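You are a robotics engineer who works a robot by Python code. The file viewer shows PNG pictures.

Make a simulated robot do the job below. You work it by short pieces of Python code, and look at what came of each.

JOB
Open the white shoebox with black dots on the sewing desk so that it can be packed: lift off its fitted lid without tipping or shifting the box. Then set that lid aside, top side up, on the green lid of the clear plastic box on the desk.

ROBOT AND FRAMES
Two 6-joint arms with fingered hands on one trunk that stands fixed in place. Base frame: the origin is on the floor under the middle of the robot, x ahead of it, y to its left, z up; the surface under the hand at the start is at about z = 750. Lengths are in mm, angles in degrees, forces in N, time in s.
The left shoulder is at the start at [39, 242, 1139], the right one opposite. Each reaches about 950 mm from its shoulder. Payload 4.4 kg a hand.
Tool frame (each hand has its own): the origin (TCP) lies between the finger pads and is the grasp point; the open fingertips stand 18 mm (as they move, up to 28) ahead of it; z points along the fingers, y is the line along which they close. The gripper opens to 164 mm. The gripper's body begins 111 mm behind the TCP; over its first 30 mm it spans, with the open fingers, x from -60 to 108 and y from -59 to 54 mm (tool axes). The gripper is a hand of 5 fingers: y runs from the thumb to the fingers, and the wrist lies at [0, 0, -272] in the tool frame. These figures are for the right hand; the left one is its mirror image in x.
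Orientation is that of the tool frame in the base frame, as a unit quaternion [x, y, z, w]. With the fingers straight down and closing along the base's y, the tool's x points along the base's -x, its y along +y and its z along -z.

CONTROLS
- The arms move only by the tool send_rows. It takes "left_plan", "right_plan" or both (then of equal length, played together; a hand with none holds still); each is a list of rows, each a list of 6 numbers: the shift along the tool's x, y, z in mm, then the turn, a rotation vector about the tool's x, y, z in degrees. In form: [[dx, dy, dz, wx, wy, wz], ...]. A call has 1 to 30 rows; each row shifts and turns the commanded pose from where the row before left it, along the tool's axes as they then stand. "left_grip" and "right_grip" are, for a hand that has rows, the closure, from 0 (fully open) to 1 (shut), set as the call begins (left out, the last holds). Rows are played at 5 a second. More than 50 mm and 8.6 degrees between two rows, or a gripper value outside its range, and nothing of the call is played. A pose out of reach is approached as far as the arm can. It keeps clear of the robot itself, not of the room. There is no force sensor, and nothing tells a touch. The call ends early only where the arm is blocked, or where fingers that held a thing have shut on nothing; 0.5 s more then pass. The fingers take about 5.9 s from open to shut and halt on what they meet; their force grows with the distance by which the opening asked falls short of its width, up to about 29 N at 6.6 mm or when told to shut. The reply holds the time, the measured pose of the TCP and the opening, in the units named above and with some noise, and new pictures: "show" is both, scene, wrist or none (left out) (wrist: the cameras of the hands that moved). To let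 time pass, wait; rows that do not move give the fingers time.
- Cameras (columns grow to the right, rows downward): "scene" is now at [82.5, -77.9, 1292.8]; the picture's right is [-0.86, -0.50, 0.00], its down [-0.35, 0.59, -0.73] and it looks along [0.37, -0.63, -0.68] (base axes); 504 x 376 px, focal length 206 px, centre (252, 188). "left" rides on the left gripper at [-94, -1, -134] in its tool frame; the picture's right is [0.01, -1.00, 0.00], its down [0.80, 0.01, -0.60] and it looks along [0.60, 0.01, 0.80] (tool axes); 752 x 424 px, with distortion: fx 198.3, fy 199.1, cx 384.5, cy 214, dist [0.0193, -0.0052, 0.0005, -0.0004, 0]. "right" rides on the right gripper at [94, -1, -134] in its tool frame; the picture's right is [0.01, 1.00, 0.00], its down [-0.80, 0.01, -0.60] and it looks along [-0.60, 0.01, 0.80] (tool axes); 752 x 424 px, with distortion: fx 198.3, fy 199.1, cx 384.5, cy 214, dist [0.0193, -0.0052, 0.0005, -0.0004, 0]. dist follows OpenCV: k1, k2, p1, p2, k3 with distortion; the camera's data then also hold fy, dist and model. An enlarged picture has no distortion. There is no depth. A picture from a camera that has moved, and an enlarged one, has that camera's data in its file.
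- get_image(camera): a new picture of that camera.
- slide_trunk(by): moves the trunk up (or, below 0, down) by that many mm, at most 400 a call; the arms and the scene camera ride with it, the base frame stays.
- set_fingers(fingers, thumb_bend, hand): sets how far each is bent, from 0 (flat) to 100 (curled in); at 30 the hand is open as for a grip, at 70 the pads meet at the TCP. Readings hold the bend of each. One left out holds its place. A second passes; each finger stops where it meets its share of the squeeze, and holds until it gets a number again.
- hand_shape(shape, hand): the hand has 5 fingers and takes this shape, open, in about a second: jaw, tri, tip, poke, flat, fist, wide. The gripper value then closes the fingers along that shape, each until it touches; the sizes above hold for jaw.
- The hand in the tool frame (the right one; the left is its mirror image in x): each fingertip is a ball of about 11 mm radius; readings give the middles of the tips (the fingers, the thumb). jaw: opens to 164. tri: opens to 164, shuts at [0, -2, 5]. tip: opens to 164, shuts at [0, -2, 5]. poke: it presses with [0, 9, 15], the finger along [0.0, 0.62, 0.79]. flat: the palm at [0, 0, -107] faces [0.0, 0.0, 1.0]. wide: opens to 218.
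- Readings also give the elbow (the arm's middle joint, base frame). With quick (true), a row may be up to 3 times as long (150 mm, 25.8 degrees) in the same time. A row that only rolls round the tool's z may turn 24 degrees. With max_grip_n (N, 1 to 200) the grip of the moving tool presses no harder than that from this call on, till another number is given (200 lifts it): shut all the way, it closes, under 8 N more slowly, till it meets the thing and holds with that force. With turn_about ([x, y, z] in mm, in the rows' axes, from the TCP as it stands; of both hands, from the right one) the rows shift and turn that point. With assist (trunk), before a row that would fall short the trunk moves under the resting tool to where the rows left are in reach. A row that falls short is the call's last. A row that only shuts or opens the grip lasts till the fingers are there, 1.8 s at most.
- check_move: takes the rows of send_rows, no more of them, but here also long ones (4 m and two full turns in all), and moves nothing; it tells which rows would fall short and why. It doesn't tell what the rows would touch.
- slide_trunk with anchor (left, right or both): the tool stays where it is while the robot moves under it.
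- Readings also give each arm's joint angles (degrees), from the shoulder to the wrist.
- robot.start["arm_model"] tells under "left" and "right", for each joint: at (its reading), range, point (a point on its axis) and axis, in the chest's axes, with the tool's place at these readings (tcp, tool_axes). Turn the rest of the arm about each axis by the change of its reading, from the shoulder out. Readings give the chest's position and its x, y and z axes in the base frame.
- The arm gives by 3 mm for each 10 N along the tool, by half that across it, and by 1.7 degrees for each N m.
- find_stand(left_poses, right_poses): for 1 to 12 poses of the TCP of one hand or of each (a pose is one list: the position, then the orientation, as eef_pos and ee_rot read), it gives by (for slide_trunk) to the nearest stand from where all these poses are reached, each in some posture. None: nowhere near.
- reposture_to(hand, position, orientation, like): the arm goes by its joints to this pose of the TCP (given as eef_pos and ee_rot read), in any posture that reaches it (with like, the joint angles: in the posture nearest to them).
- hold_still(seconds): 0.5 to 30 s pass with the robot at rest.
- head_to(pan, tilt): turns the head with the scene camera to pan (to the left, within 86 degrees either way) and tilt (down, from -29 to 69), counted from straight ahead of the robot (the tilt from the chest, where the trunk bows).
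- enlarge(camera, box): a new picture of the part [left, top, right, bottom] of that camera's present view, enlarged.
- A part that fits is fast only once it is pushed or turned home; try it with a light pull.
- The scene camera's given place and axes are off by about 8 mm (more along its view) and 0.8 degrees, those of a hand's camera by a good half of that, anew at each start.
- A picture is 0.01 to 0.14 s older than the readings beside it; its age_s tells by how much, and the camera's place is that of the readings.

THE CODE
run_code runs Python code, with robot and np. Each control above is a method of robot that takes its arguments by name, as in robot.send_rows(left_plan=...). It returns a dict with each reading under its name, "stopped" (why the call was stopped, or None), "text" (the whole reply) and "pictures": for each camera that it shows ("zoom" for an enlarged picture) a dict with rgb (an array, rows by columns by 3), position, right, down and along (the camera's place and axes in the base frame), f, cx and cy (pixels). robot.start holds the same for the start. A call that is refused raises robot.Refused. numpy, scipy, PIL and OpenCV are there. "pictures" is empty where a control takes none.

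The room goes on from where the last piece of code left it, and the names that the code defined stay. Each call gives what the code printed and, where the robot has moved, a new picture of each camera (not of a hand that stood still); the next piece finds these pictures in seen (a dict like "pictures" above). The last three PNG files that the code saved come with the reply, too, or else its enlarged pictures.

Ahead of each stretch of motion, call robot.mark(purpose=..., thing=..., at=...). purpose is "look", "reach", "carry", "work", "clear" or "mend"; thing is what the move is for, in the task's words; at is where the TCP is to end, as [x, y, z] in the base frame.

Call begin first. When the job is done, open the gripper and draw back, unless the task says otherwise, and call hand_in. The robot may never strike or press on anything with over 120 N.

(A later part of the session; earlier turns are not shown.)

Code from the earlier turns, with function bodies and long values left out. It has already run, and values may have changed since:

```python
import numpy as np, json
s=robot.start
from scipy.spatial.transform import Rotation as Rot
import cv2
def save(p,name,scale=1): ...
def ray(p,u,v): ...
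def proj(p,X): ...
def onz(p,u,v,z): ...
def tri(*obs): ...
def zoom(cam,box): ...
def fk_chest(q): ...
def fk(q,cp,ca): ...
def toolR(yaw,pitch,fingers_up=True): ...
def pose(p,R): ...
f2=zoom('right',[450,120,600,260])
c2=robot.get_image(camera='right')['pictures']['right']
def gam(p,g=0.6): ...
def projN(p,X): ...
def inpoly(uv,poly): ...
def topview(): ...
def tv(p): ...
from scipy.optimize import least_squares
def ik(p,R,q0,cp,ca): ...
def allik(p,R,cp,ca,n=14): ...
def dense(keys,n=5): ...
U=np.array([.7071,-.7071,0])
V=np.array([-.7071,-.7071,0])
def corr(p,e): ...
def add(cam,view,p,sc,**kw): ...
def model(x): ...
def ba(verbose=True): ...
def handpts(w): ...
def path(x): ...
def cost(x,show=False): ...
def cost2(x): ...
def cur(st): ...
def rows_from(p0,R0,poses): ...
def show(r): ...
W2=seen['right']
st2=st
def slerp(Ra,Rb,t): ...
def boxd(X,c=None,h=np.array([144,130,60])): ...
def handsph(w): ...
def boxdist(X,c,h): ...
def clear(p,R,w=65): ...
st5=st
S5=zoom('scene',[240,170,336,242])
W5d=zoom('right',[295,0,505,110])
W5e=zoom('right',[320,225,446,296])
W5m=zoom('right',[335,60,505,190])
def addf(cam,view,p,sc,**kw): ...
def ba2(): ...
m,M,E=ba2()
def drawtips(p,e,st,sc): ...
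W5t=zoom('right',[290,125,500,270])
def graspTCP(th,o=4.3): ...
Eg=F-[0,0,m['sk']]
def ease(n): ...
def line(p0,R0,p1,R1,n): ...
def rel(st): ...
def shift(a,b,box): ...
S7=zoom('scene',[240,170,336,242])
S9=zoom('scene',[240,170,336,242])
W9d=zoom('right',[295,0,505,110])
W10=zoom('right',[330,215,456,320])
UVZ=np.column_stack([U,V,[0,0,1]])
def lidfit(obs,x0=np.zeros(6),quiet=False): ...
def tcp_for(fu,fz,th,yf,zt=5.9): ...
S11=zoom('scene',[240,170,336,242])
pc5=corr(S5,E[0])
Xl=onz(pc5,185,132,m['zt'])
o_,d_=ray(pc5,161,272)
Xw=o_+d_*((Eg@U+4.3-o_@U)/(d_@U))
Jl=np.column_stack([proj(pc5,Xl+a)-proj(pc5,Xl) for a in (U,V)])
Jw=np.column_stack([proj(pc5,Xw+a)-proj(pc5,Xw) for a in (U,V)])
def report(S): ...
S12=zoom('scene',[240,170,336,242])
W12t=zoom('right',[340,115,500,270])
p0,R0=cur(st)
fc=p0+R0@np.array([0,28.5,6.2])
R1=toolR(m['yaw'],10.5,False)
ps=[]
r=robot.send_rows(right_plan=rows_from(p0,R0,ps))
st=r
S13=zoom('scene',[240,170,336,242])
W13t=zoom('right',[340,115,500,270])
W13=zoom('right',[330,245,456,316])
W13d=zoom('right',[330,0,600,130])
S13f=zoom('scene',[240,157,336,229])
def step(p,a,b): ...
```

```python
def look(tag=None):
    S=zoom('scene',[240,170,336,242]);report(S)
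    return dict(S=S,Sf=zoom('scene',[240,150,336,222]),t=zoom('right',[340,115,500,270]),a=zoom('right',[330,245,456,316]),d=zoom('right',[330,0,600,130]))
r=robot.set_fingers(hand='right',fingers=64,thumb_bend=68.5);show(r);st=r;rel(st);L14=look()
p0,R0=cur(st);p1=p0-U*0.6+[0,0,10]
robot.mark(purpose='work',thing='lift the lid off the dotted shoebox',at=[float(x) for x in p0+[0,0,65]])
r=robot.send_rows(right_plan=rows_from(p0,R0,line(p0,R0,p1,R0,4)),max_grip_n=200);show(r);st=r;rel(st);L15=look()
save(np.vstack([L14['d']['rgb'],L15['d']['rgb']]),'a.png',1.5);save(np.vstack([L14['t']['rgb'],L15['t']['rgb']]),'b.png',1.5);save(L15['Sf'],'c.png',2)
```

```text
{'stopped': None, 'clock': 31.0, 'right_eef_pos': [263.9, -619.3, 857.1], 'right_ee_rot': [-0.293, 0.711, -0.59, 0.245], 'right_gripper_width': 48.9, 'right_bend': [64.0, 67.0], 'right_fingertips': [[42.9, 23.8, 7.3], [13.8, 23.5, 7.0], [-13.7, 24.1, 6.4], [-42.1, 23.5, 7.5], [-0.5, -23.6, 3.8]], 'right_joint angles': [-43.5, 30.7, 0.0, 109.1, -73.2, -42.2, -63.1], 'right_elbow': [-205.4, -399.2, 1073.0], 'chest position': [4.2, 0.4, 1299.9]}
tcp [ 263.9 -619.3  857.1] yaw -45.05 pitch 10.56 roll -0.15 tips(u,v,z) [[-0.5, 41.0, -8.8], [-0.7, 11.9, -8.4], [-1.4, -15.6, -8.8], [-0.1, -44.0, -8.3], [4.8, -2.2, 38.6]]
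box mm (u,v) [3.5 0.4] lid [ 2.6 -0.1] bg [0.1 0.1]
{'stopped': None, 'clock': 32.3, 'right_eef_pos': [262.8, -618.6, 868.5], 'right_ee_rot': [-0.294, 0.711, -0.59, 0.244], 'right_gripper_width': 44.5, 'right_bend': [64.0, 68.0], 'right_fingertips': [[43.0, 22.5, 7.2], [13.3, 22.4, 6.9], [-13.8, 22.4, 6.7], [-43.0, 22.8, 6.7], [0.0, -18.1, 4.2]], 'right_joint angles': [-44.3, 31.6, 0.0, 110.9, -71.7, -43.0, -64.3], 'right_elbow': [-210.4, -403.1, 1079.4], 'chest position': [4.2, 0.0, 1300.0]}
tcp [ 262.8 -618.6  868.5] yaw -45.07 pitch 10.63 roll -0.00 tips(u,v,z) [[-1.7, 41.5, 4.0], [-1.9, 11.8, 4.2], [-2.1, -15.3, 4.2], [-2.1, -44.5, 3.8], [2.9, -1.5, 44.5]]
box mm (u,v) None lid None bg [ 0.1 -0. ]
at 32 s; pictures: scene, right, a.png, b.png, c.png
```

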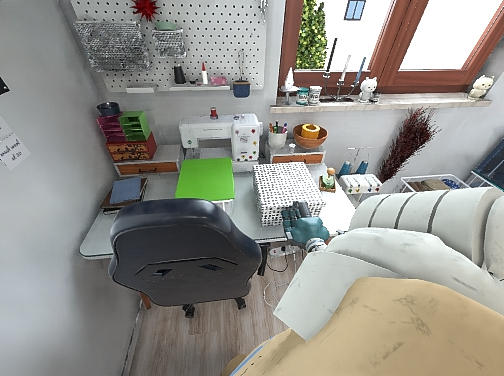

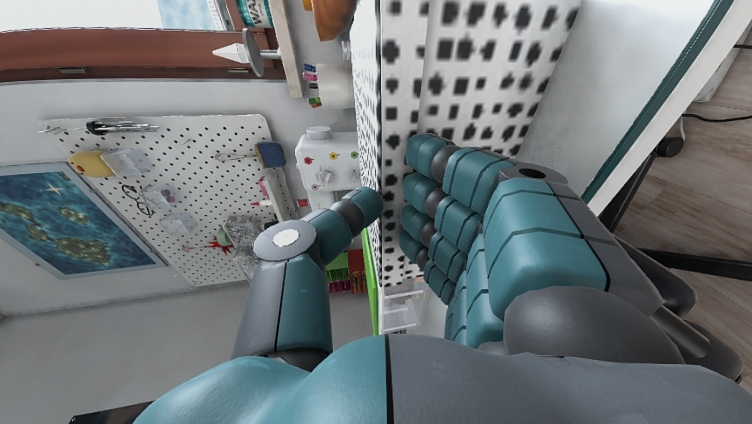

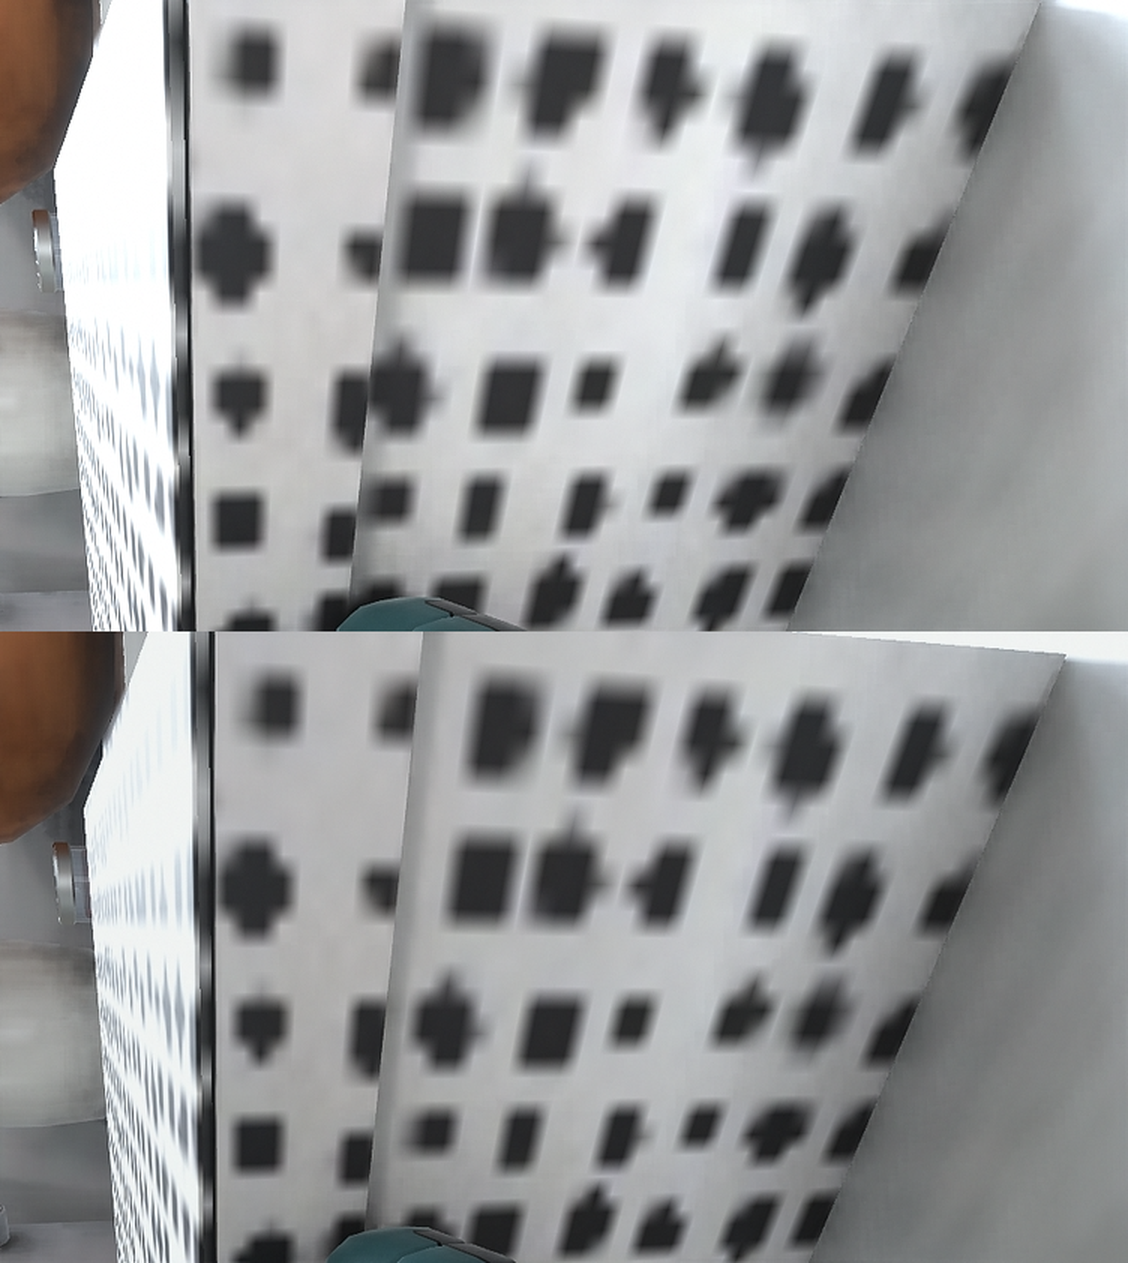

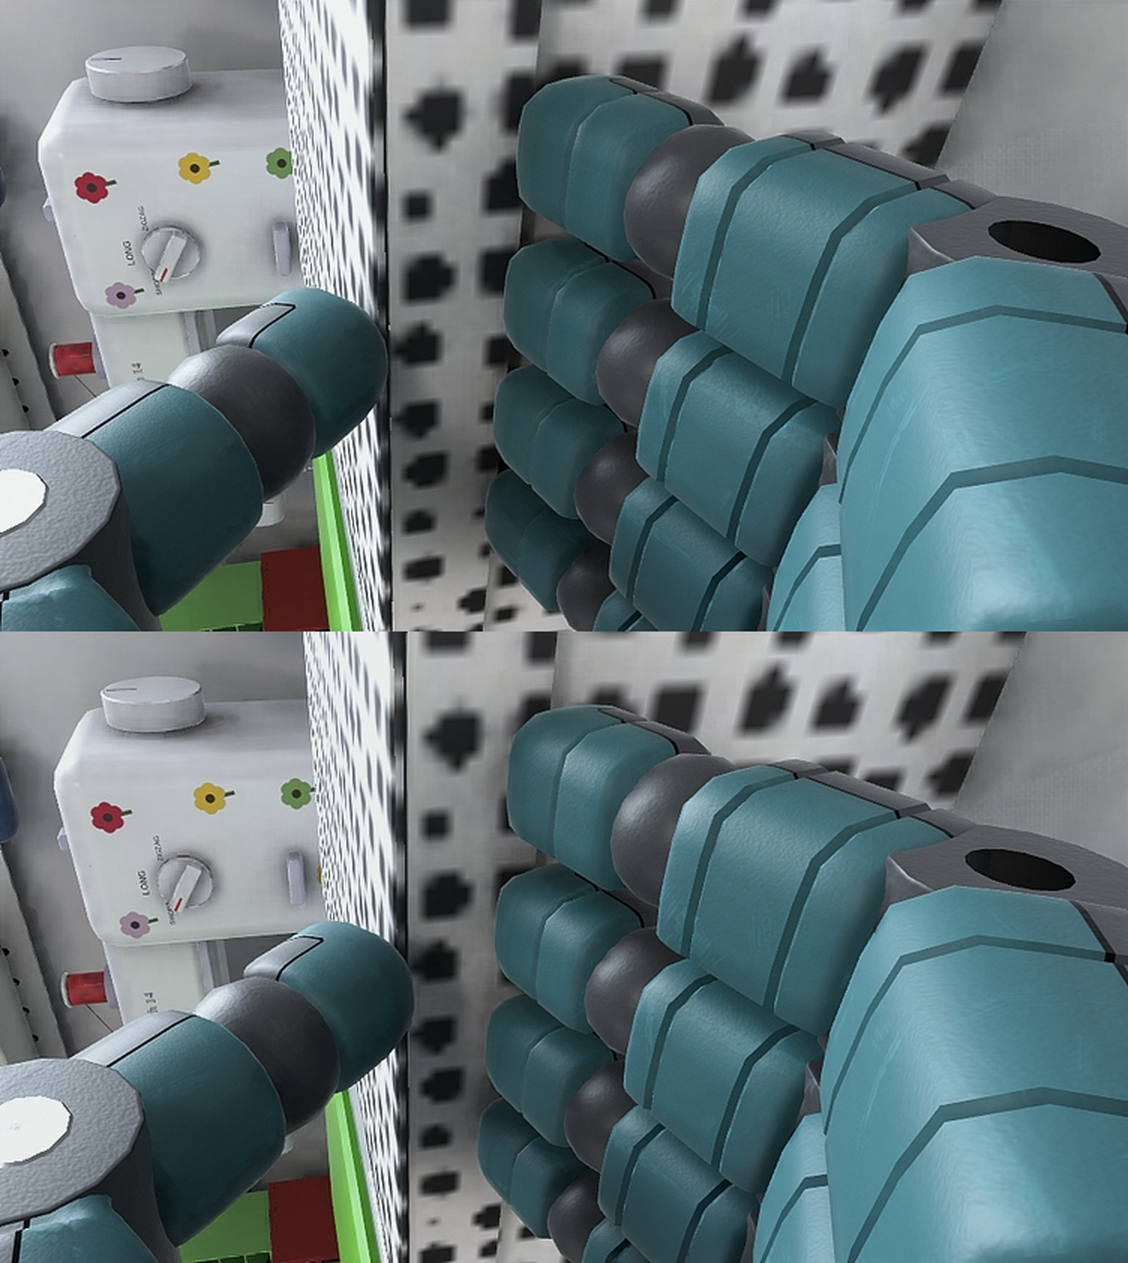

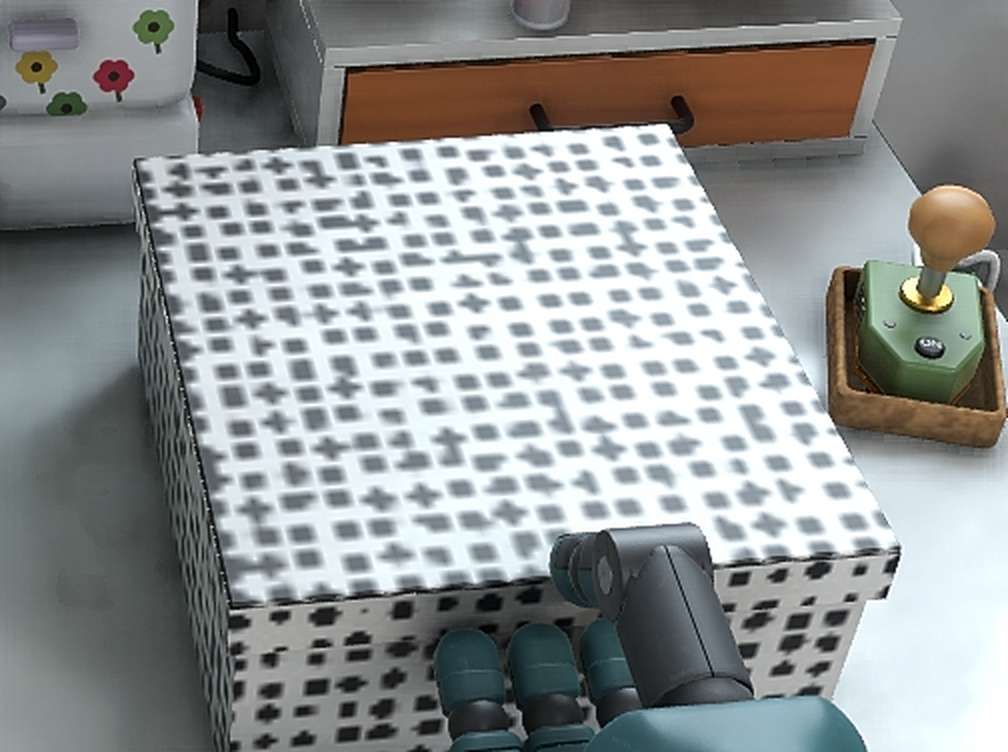

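```python
def shift(a,b,box,R=14):
    x0,y0,x1,y1=[int(v/2) for v in box]
    A=cv2.cvtColor(a['rgb'],cv2.COLOR_RGB2GRAY).astype(np.float32);B=cv2.cvtColor(b['rgb'],cv2.COLOR_RGB2GRAY).astype(np.float32)
    xa,ya=max(0,x0-R),max(0,y0-R)
    mt=cv2.matchTemplate(B[ya:y1+R,xa:x1+R],A[y0:y1,x0:x1],cv2.TM_CCOEFF_NORMED);_,_,_,loc=cv2.minMaxLoc(mt)
    w=np.array([[1,0,xa+loc[0]],[0,1,ya+loc[1]]],np.float32)
    try: c,w=cv2.findTransformECC(A[y0:y1,x0:x1],B,w,cv2.MOTION_TRANSLATION,(3,100,1e-6),None,3)
    except cv2.error: return None
    return [round(float(v),2) for v in (w[0,2]-x0,w[1,2]-y0,c)]
report(L15['S'])
save(np.vstack([L14['a']['rgb'],L15['a']['rgb']]),'a.png',1.5);save(L15['S'],'b.png',2)
zz=zoom('right',[380,120,470,215]);save(gam(zz,.8),'c.png',1.5)
```

```text
box mm (u,v) [ 6.8 -0.2] lid [8.6 0.3] bg [ 0.1 -0. ]
at 32 s; pictures: a.png, b.png, c.png
```

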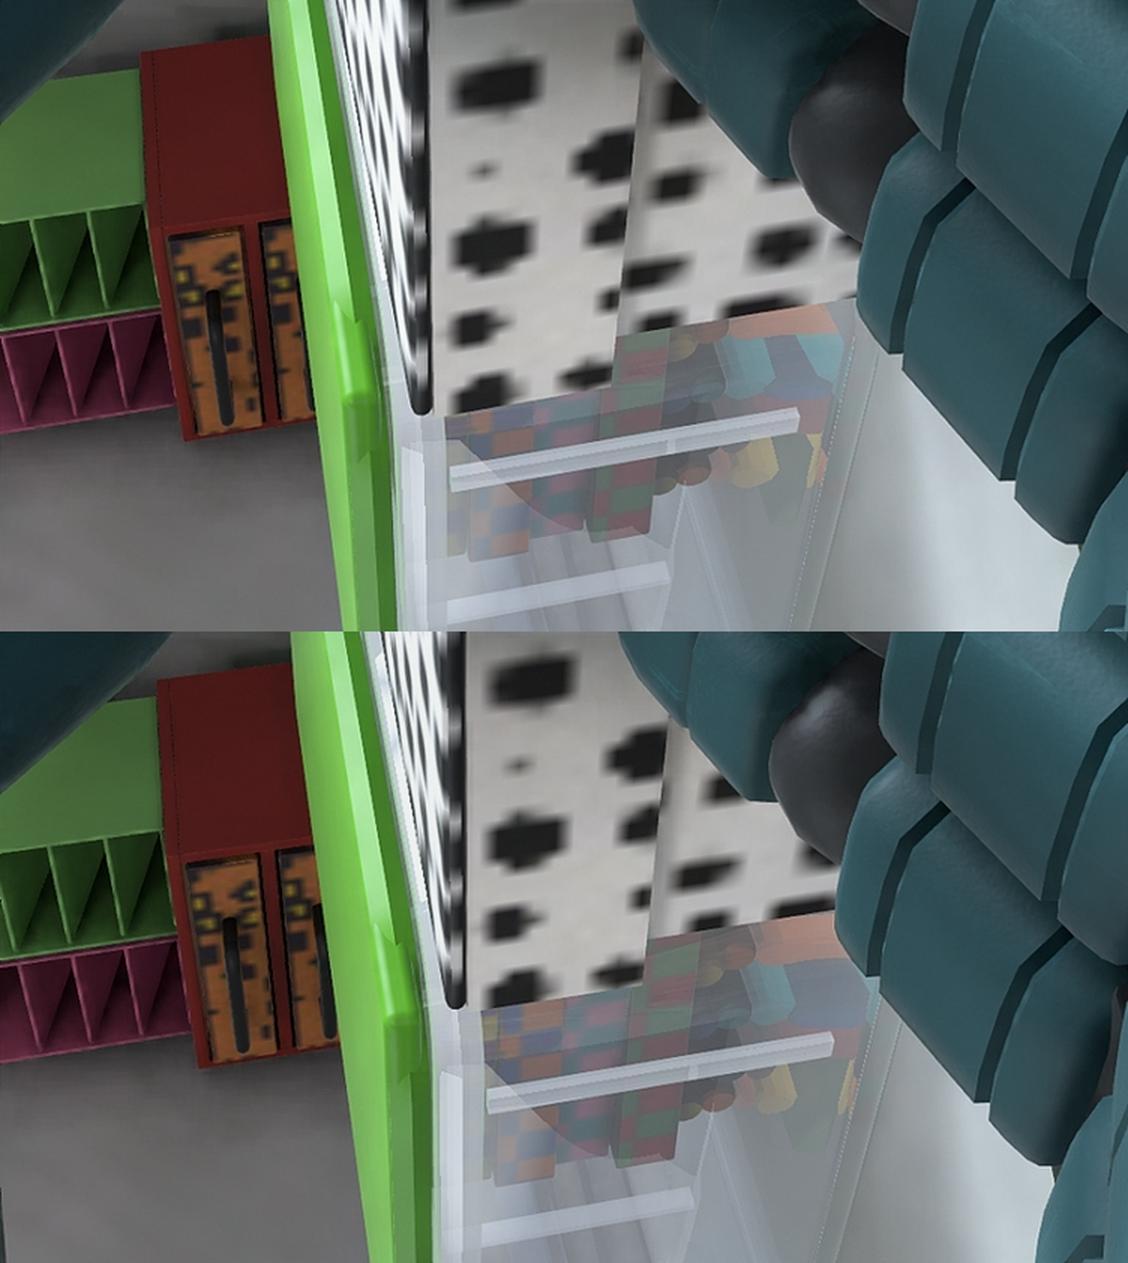

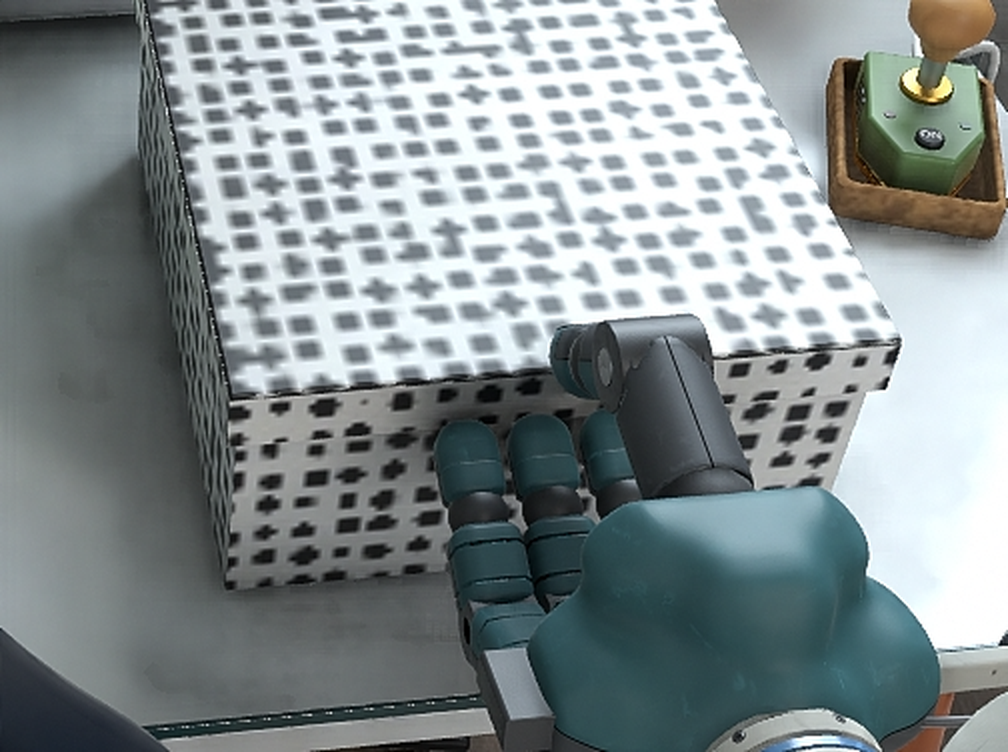

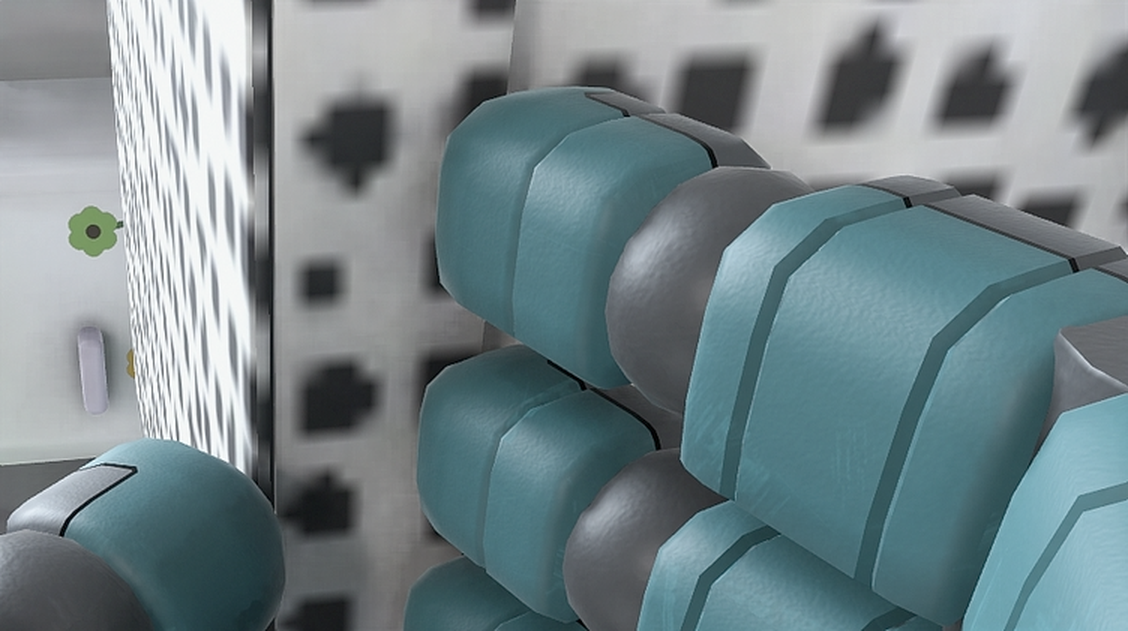

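```python
def tool_pt(p,st,uv,sc,x):
    p0,R0=cur(st);o,d=ray(corr(p,E[1]),uv[0]/sc,uv[1]/sc);o=R0.T@(o-p0);d=R0.T@d
    return o+d*(x-o[0])/d[0]
print('54 DIP',[tool_pt(W5t,st5,uv,1.5,x) for uv,x in (((940,180),43),((878,352),14.3),((835,483),-14.3))],'PIP',tool_pt(W2,st2,(573,179),1,57))
print('64 DIP',[tool_pt(L15['t'],st,uv,1.5,x) for uv,x in (((700,210),43),((660,383),14.3),((627,528),-14.3))],'PIP',tool_pt(L15['t'],st,(1020,240),1.5,57))
print('30 PIP',tool_pt(c2,s,(1176,366),2,57))
def fitball(p,st,pts,sc,x):
    p0,R0=cur(st);rs=[ray(corr(p,E[1]),u/sc,v/sc) for u,v in pts]
    def f(a):
        c=p0+R0@np.array([x,a[0],a[1]]);return [np.linalg.norm(np.cross(c-o,d))-a[2] for o,d in rs]+[.3*(a[2]-11.5)]
    return least_squares(f,[tool_pt(p,st,np.mean(pts,0)+[40,20],sc,x)[1],-15,11]).x
print('30 DIP',fitball(f2,s,[(448,205),(452,170),(470,140),(510,118),(555,112)],1.3,43))
print('54 DIP',fitball(W5t,st5,[(870,240),(854,195),(865,145),(895,112),(935,97),(985,103)],1.5,43))
print('64 DIP',fitball(zz,st,[(635,387),(607,315),(620,250),(665,195),(735,167),(795,172)],1.5,43))
print('thumb PIP',tool_pt(seen['right'],st,(285,238),1,15),tool_pt(c2,s,(505,492),2,15))
```

```text
54 DIP [array([ 43. ,  59.2, -14.4]), array([ 14.3,  57.1, -16.4]), array([-14.3,  56.7, -16.8])] PIP [ 57.   75.6 -55.7]
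64 DIP [array([43. , 43.5, -9.8]), array([ 14.3,  41. , -16.9]), array([-14.3,  38.7, -23.6])] PIP [ 57.   64.7 -49.3]
30 PIP [ 57.   80.3 -57.6]
30 DIP [94.6 -9.4 11.4]
54 DIP [ 58.8 -15.3  11.7]
64 DIP [42.7 -7.7 12.6]
thumb PIP [ 15.  -57.8 -47.9] [ 15.  -74.2 -53.9]
at 32 s; pictures: none, as the robot has not moved
```

```python
p0,R0=cur(st);YF=87.
pA,RA=tcp_for(-2.5,-15,29,YF,6.8)
pm=p0-U*1.5+[0,0,-5]
ps=line(p0,R0,pm,R0,4)
f0=UVZ.T@(pm+R0@np.array([0,33,6.8])-Eg)
for t in np.linspace(0,1,23)[1:]:
    yf=33+(YF-33)*t;th_=10.6+(29-10.6)*t
    ps.append(tcp_for(f0[0]*(1-t)-2.5*t-2.5*np.sin(np.pi*t),f0[2]*(1-t)-15*t-6*np.sin(np.pi*t),th_,yf,6.8))
print(f0)
for i in (3,8,13,18,23,25):
    print(i,UVZ.T@(ps[i][0]+ps[i][1]@np.array([0,min(YF,22.5+13.9*0.2*(i+1)),6.8])-Eg))
rows=rows_from(p0,R0,ps)
later=[tcp_for(1,29,29,YF,6.8),tcp_for(40,85,15,22.5,6.5),tcp_for(48,85,3,22.5,6.5)]
print(robot.check_move(right_plan=rows_from(p0,R0,ps+later))['text'])
q=np.array(st['right_joint angles']);cp=np.array(st['chest position']);ca=st['chest axes']
for p,R in [ps[-1]]+later:
    q,e=ik(p,R,q,cp,ca);print(p,q,round(e,1))
```

```text
[ -5.4  -1.5 -11.2]
3 [ -5.6  -1.5 -11.8]
8 [ -7.   -0.  -18.2]
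13 [ -7.8  -0.  -22.5]
18 [ -7.7  -0.  -23.9]
23 [ -5.7  -0.  -20.7]
25 [ -2.5   0.  -15. ]
every row is in reach
right fingertips at the last pose, as now bent (base frame): [[270.0, -689.0, 924.0], [290.0, -668.0, 924.0], [310.0, -649.0, 924.0], [331.0, -628.0, 924.0], [298.0, -657.0, 965.0]]
[ 288.8 -646.7  905.4] [-47.2  64.6   0.  123.2 -22.8 -55.  -74.4] 0.0
[ 291.2 -649.2  949.4] [-54.8  85.1   0.  128.2 -19.6 -62.1 -56. ] 0.0
[ 292.9 -650.8  949.4] [-47.2  57.3   0.  123.1 -42.8 -57.1 -69.4] 0.0
[ 295.1 -653.1  948.8] [-42.8  43.6   0.  114.7 -66.3 -52.1 -63.1] 0.0
at 32 s; pictures: scene
```

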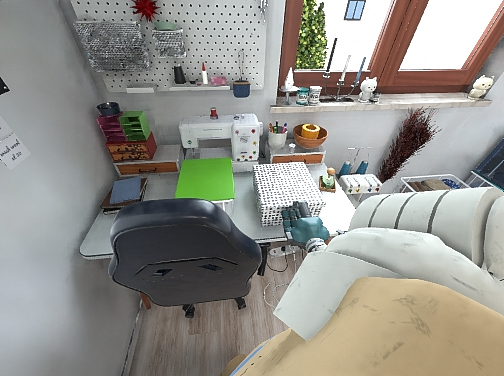

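```python
YF=91.5;TH=25
ps=line(p0,R0,pm,R0,4)
for t in np.linspace(0,1,25)[1:]:
    ps.append(tcp_for(f0[0]*(1-t)-2.0*t-2*np.sin(np.pi*t),f0[2]*(1-t)-14*t-4*np.sin(np.pi*t),10.6+(TH-10.6)*t,33+(YF-33)*t,6.8))
robot.mark(purpose='mend',thing='lid of the dotted shoebox',at=[float(x) for x in ps[-1][0]])
r=robot.send_rows(right_plan=rows_from(p0,R0,ps),right_grip=0.02);show(r);st=r;rel(st)
S=zoom('scene',[240,170,336,242]);report(S);Wt=zoom('right',[420,110,600,290])
save(drawtips(Wt,E[1],st,1.5),'a.png');save(drawtips(S,E[0],st,2),'b.png')
```

```text
{'stopped': None, 'clock': 40.3, 'right_eef_pos': [285.9, -646.1, 909.8], 'right_ee_rot': [-0.326, 0.779, -0.495, 0.206], 'right_gripper_width': 161.1, 'right_bend': [31.0, 31.0], 'right_fingertips': [[42.6, 91.8, 7.1], [13.8, 91.5, 5.9], [-14.3, 91.9, 6.8], [-42.5, 91.8, 7.2], [0.2, -95.7, 3.3]], 'right_joint angles': [-48.3, 61.1, 0.0, 123.4, -30.7, -54.8, -72.6], 'right_elbow': [-166.0, -531.0, 1200.3], 'chest position': [4.5, -0.8, 1298.5]}
tcp [ 285.9 -646.1  909.8] yaw -44.70 pitch 25.18 roll 0.10 tips(u,v,z) [[-1.1, 44.5, -17.3], [-2.3, 15.7, -16.5], [-1.8, -12.4, -17.3], [-1.6, -40.6, -17.4], [74.9, 1.4, 154.0]]
box mm (u,v) [ 6.5 -0.5] lid [ 6.9 -0.2] bg [ 0.4 -0.3]
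at 40 s; pictures: scene, right, a.png, b.png
```

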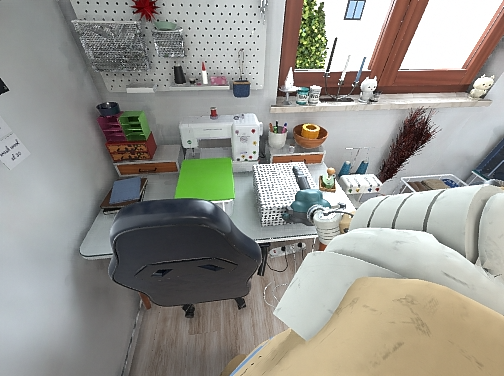

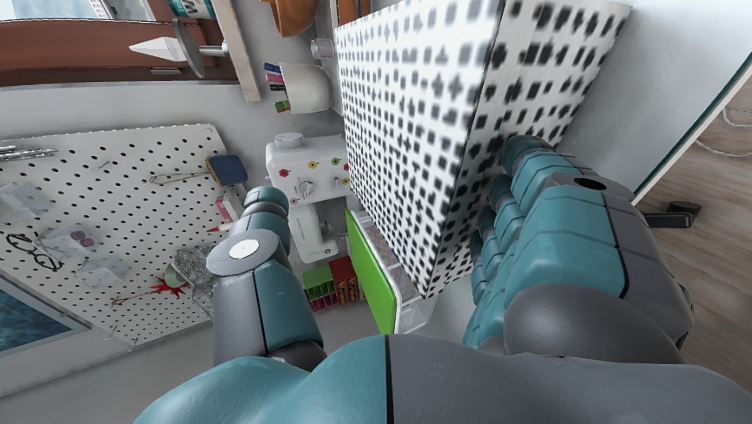

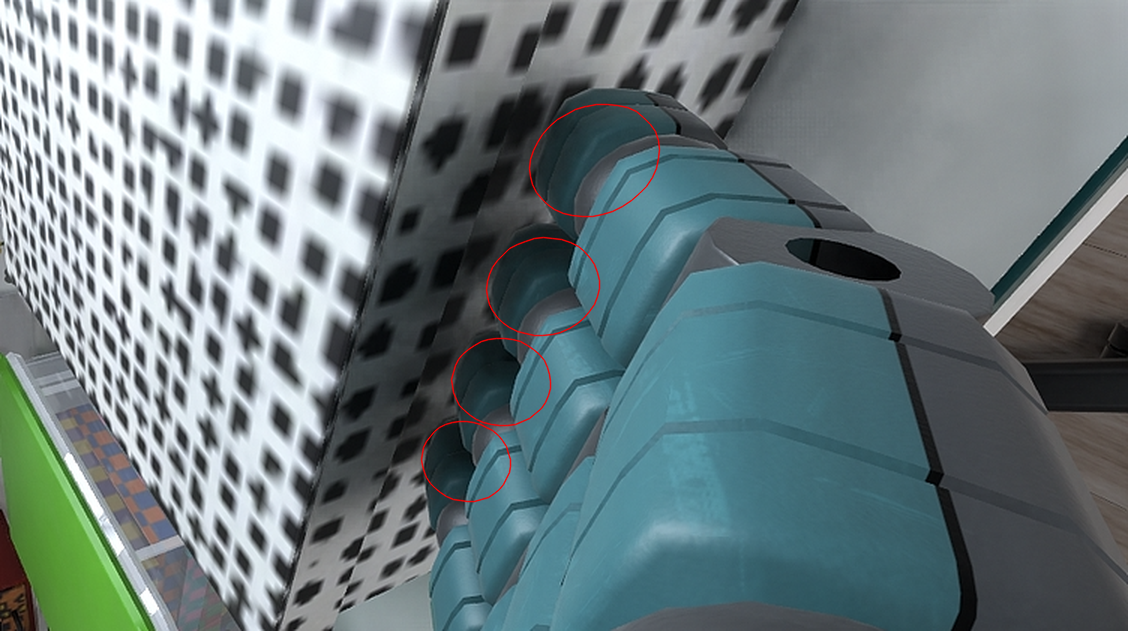

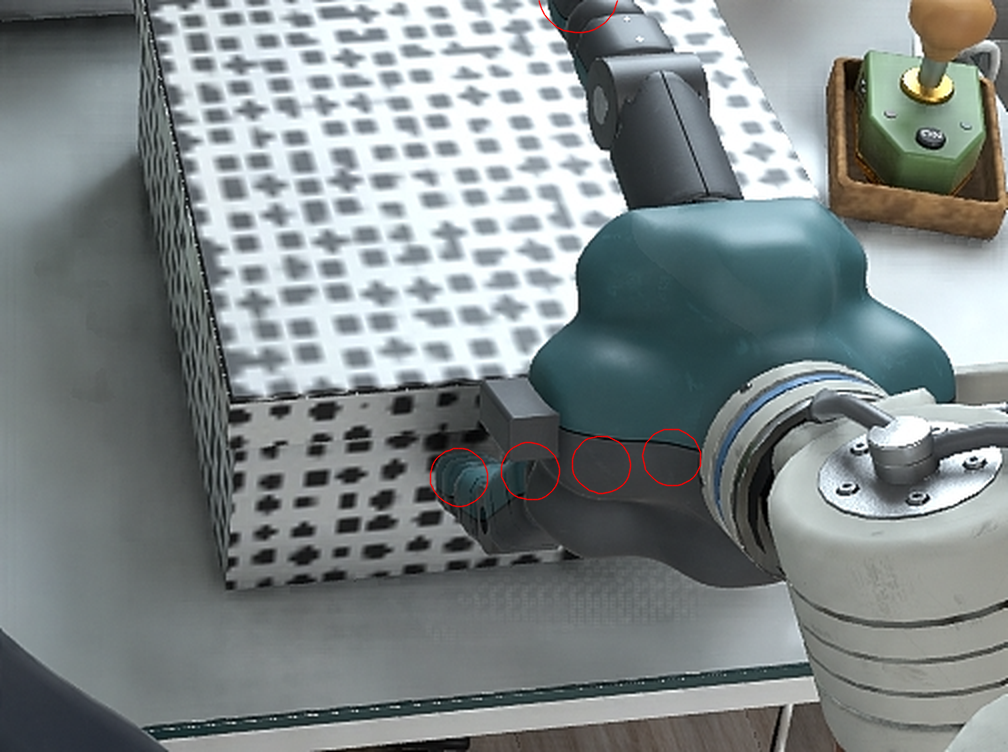

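```python
p0,R0=cur(st)
p1,R1=tcp_for(1.0,-11,TH,YF,6.8);p2,R2=tcp_for(1.0,7,TH,YF,6.8)
robot.mark(purpose='work',thing='lift the lid off the dotted shoebox',at=[float(x) for x in tcp_for(1,29,TH,YF,6.8)[0]])
ps=[(p0+(p1-p0)*t,slerp(R0,R1,t)) for t in (.4,1)]+[(p1+(p2-p1)*t,R2) for t in (.2,.42,.64,.85,1)]
r=robot.send_rows(right_plan=rows_from(p0,R0,ps));show(r);st=r;rel(st)
S=zoom('scene',[240,170,336,242]);report(S);Wt=zoom('right',[400,110,600,310])
save(drawtips(Wt,E[1],st,1.5),'a.png');save(S,'b.png',2)
```

```text
{'stopped': None, 'clock': 42.7, 'right_eef_pos': [289.7, -646.6, 935.6], 'right_ee_rot': [-0.32, 0.78, -0.495, 0.208], 'right_gripper_width': 161.1, 'right_bend': [31.0, 31.0], 'right_fingertips': [[42.6, 91.8, 7.1], [13.8, 91.5, 5.9], [-14.3, 91.9, 6.8], [-42.5, 91.8, 7.2], [0.2, -95.7, 3.3]], 'right_joint angles': [-50.8, 69.5, 0.0, 126.7, -27.8, -59.6, -66.4], 'right_elbow': [-143.6, -554.0, 1237.2], 'chest position': [4.6, -1.0, 1298.5]}
tcp [ 289.7 -646.6  935.6] yaw -44.90 pitch 25.02 roll -0.44 tips(u,v,z) [[1.8, 41.1, 8.1], [0.9, 12.3, 9.1], [1.6, -15.8, 8.5], [2.1, -44.0, 8.7], [77.7, 0.2, 179.9]]
box mm (u,v) [ 8.7 -0.6] lid [ 9.2 -0.4] bg [ 0.6 -0.3]
at 43 s; pictures: scene, right, a.png, b.png
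```

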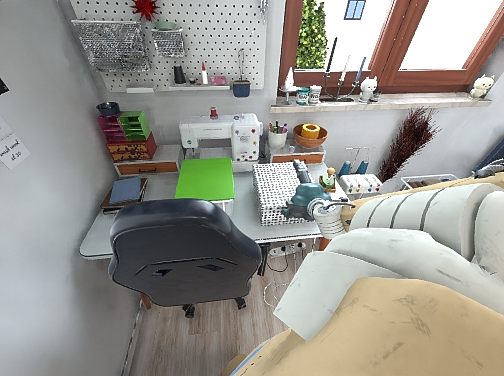

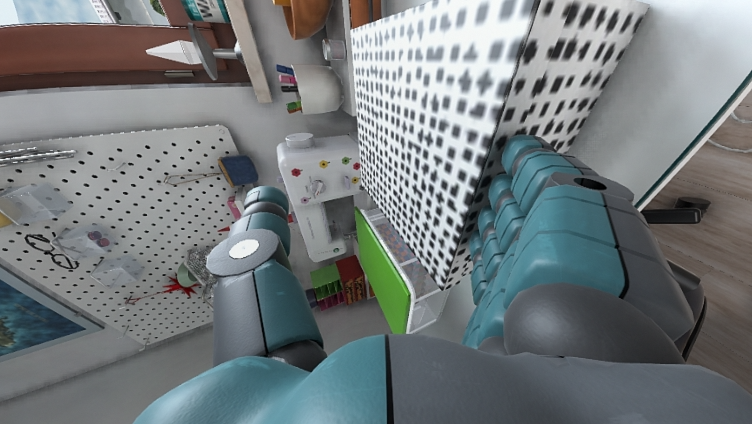

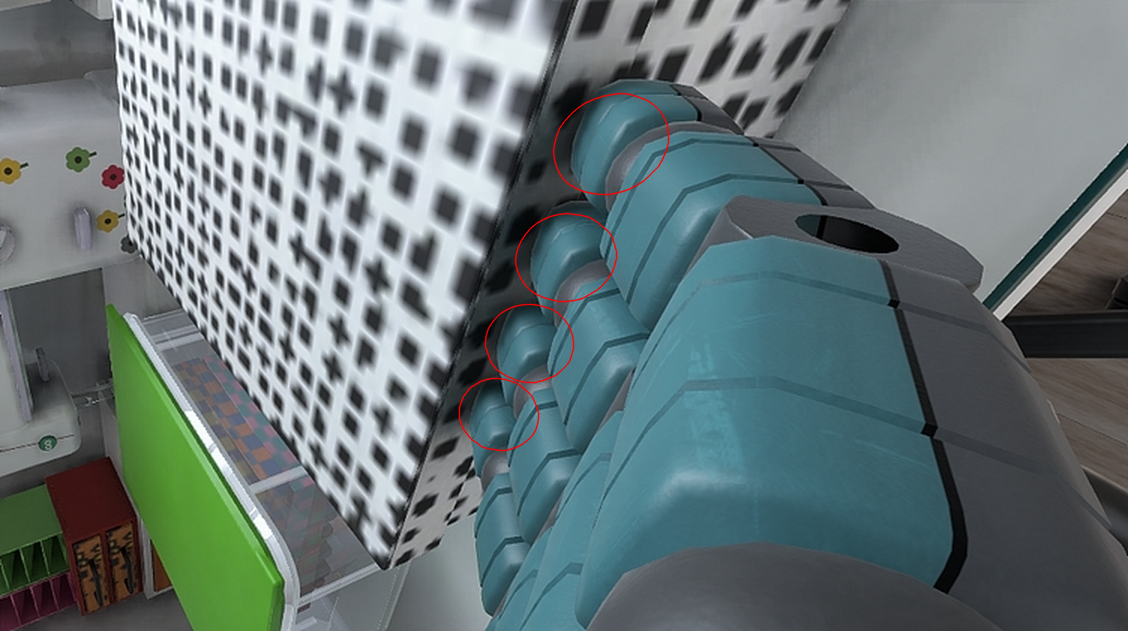

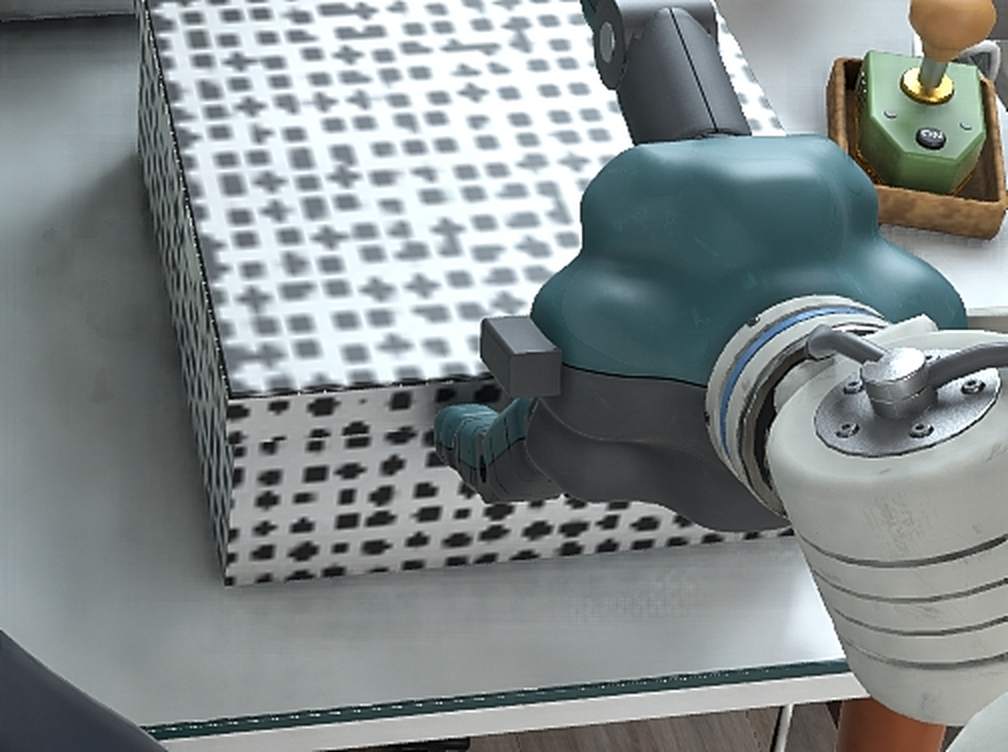

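```python
Wa=zoom('right',[400,235,526,306]);Wf=zoom('right',[455,115,581,186]);Sf=zoom('scene',[250,180,334,243])
save(gam(Wa,.8),'a.png',1.5);save(gam(Wf,.6),'b.png',1.5);save(drawtips(Sf,E[0],st,2.5),'c.png')
```

```text
at 43 s; pictures: a.png, b.png, c.png
```

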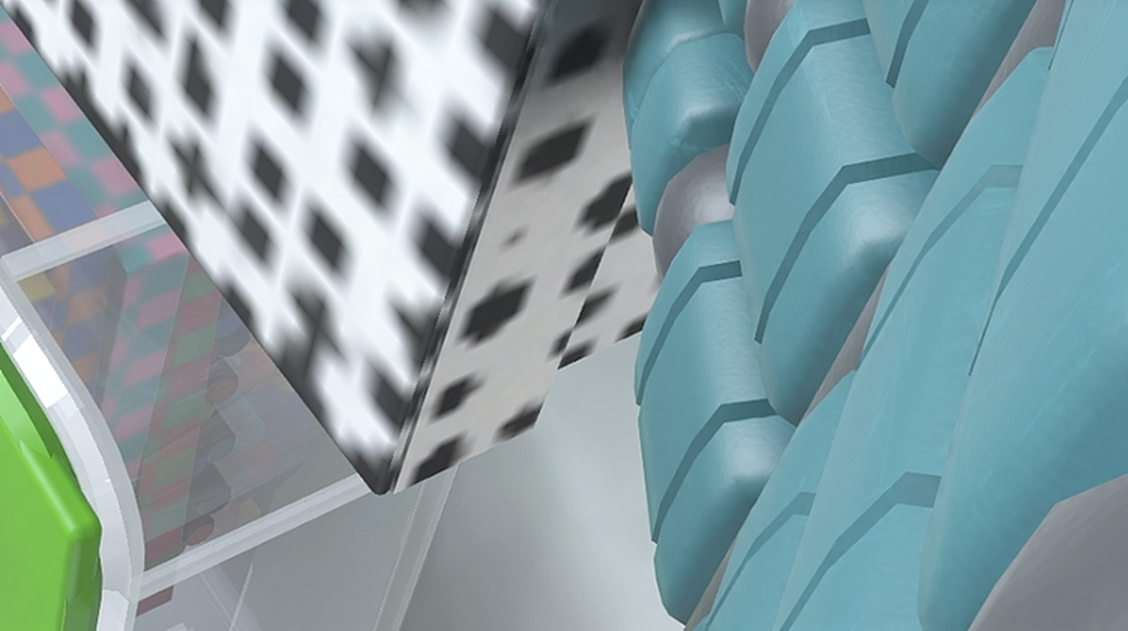

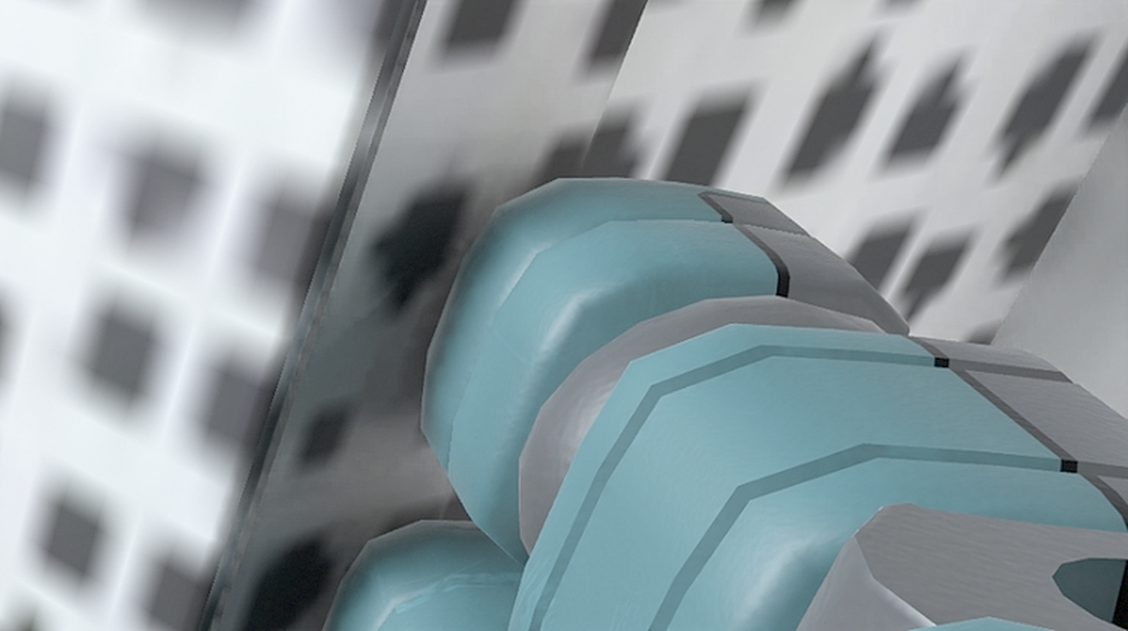

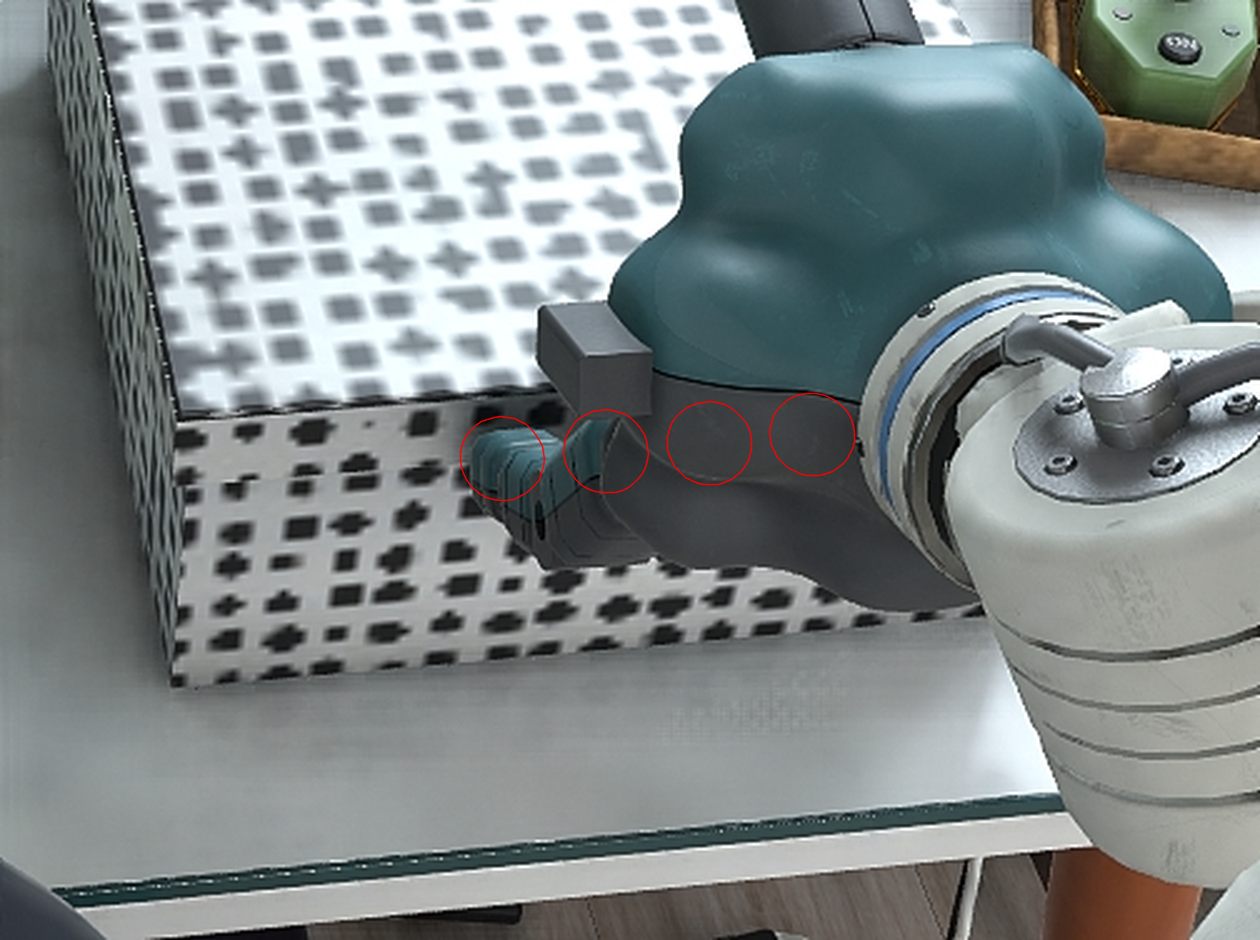

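```python
from scipy.ndimage import map_coordinates,gaussian_filter
def gray(p,sg):
    g=cv2.cvtColor(p['rgb'],cv2.COLOR_RGB2GRAY).astype(float)
    return gaussian_filter(g,sg)/ (gaussian_filter(cv2.dilate(gaussian_filter(g,1.5),np.ones((41,41))),12)+1)
def grid(us,vs,zs): return np.stack(np.meshgrid(us,vs,zs,indexing='ij'),-1).reshape(-1,3).astype(float)
def samp(p,e,X,sg):
    uv,w=projN(corr(p,E[e]),X);h,wd=p['rgb'].shape[:2]
    ok=(uv[:,0]>2)&(uv[:,0]<wd-3)&(uv[:,1]>2)&(uv[:,1]<h-3)
    return map_coordinates(gray(p,sg),[uv[:,1],uv[:,0]],order=1,mode='nearest'),ok
def toW(L,x): return Eg+(Rot.from_rotvec(np.radians(x[3:])).apply(L@UVZ.T))+UVZ@x[:3]
def mkmodel(L,refs):
    val=np.full(len(L),np.nan)
    for p,e in refs:
        v,ok=samp(p,e,toW(L,np.zeros(6)),1.0);val[ok&np.isnan(val)]=v[ok&np.isnan(val)]
    k=~np.isnan(val);return L[k],val[k]
vs=np.r_[np.arange(-122,-80,1.),np.arange(58,120,1.)]
MS=mkmodel(grid([0],vs,np.arange(3,24,1.)),[(W5e,1),(W5d,1),(W5m,1)])
MW=mkmodel(grid([4.3],vs,np.arange(-28,-5,1.)),[(W5e,1),(W5d,1),(W5m,1)])
def track(Mo,pics,x0,free=(0,1,2,5)):
    L,val=Mo;x=np.array(x0,float);free=list(free)
    for sg in (5,2.5,1.2):
        G=[(corr(p,E[e]),gray(p,sg),samp(p,e,toW(L,x),1)[1]) for p,e in pics]
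        def res(a):
            y=x.copy();y[free]=a;X=toW(L,y);r=[]
            for pc,g,ok in G:
                uv,_=projN(pc,X[ok]);r.append(map_coordinates(g,[uv[:,1],uv[:,0]],order=1,mode='nearest')-val[ok])
            return np.concatenate(r)
        so=least_squares(lambda a:res(a-100),x[free]+100,diff_step=3e-4,loss='soft_l1',f_scale=.1);x[free]=so.x-100
    return x,round(float(np.sqrt(np.mean(so.fun**2))),3)
np.set_printoptions(precision=2)
for nm,pics,ul,zl,ub in (('13',[W13,W13d],3,-1,3.5),('14',[L14['a'],L14['d']],3,-1,3.5),('15',[L15['a'],L15['d']],8,5,6.8),('9',[W10,W9d],5,6,3.2),('now',[Wa,Wf,zoom('right',[470,0,660,120])],10,0,8.7)):
    pp=[(p,1) for p in pics]
    a=track(MS,pp,[ul,0,zl,0,0,0]);b=track(MW,pp,[ub,0,0,0,0,0]);print(nm,'lid',a,'box',b,'diff',a[0]-b[0])
print(step(Wa,(535,425),(558,372)))
```

```text
13 lid (array([ 2.65,  0.18, -1.69,  0.  ,  0.  , -0.61]), 0.017) box (array([ 3.1 ,  1.02, -0.03,  0.  ,  0.  , -0.27]), 0.08) diff [-0.45 -0.84 -1.66  0.    0.   -0.33]
14 lid (array([ 4.56,  0.92, -1.12,  0.  ,  0.  , -0.59]), 0.024) box (array([ 4.95,  1.61,  0.63,  0.  ,  0.  , -0.32]), 0.105) diff [-0.38 -0.7  -1.76  0.    0.   -0.26]
15 lid (array([9.61, 1.31, 2.92, 0.  , 0.  , 0.79]), 0.052) box (array([ 7.06,  1.42,  0.93,  0.  ,  0.  , -0.3 ]), 0.174) diff [ 2.55 -0.11  2.    0.    0.    1.1 ]
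9 lid (array([ 5.59,  0.68,  6.35,  0.  ,  0.  , -0.45]), 0.027) box (array([ 3.03,  0.44,  0.96,  0.  ,  0.  , -0.63]), 0.224) diff [2.56 0.25 5.4  0.   0.   0.19]
now lid (array([ 9.42,  0.77,  0.02,  0.  ,  0.  , -0.41]), 0.031) box (array([ 9.5 ,  0.85, -1.1 ,  0.  ,  0.  , -0.11]), 0.193) diff [-0.08 -0.08  1.12  0.    0.   -0.29]
(np.float64(4.94), np.float64(66.8))
at 43 s; pictures: 131_zoom.png
```

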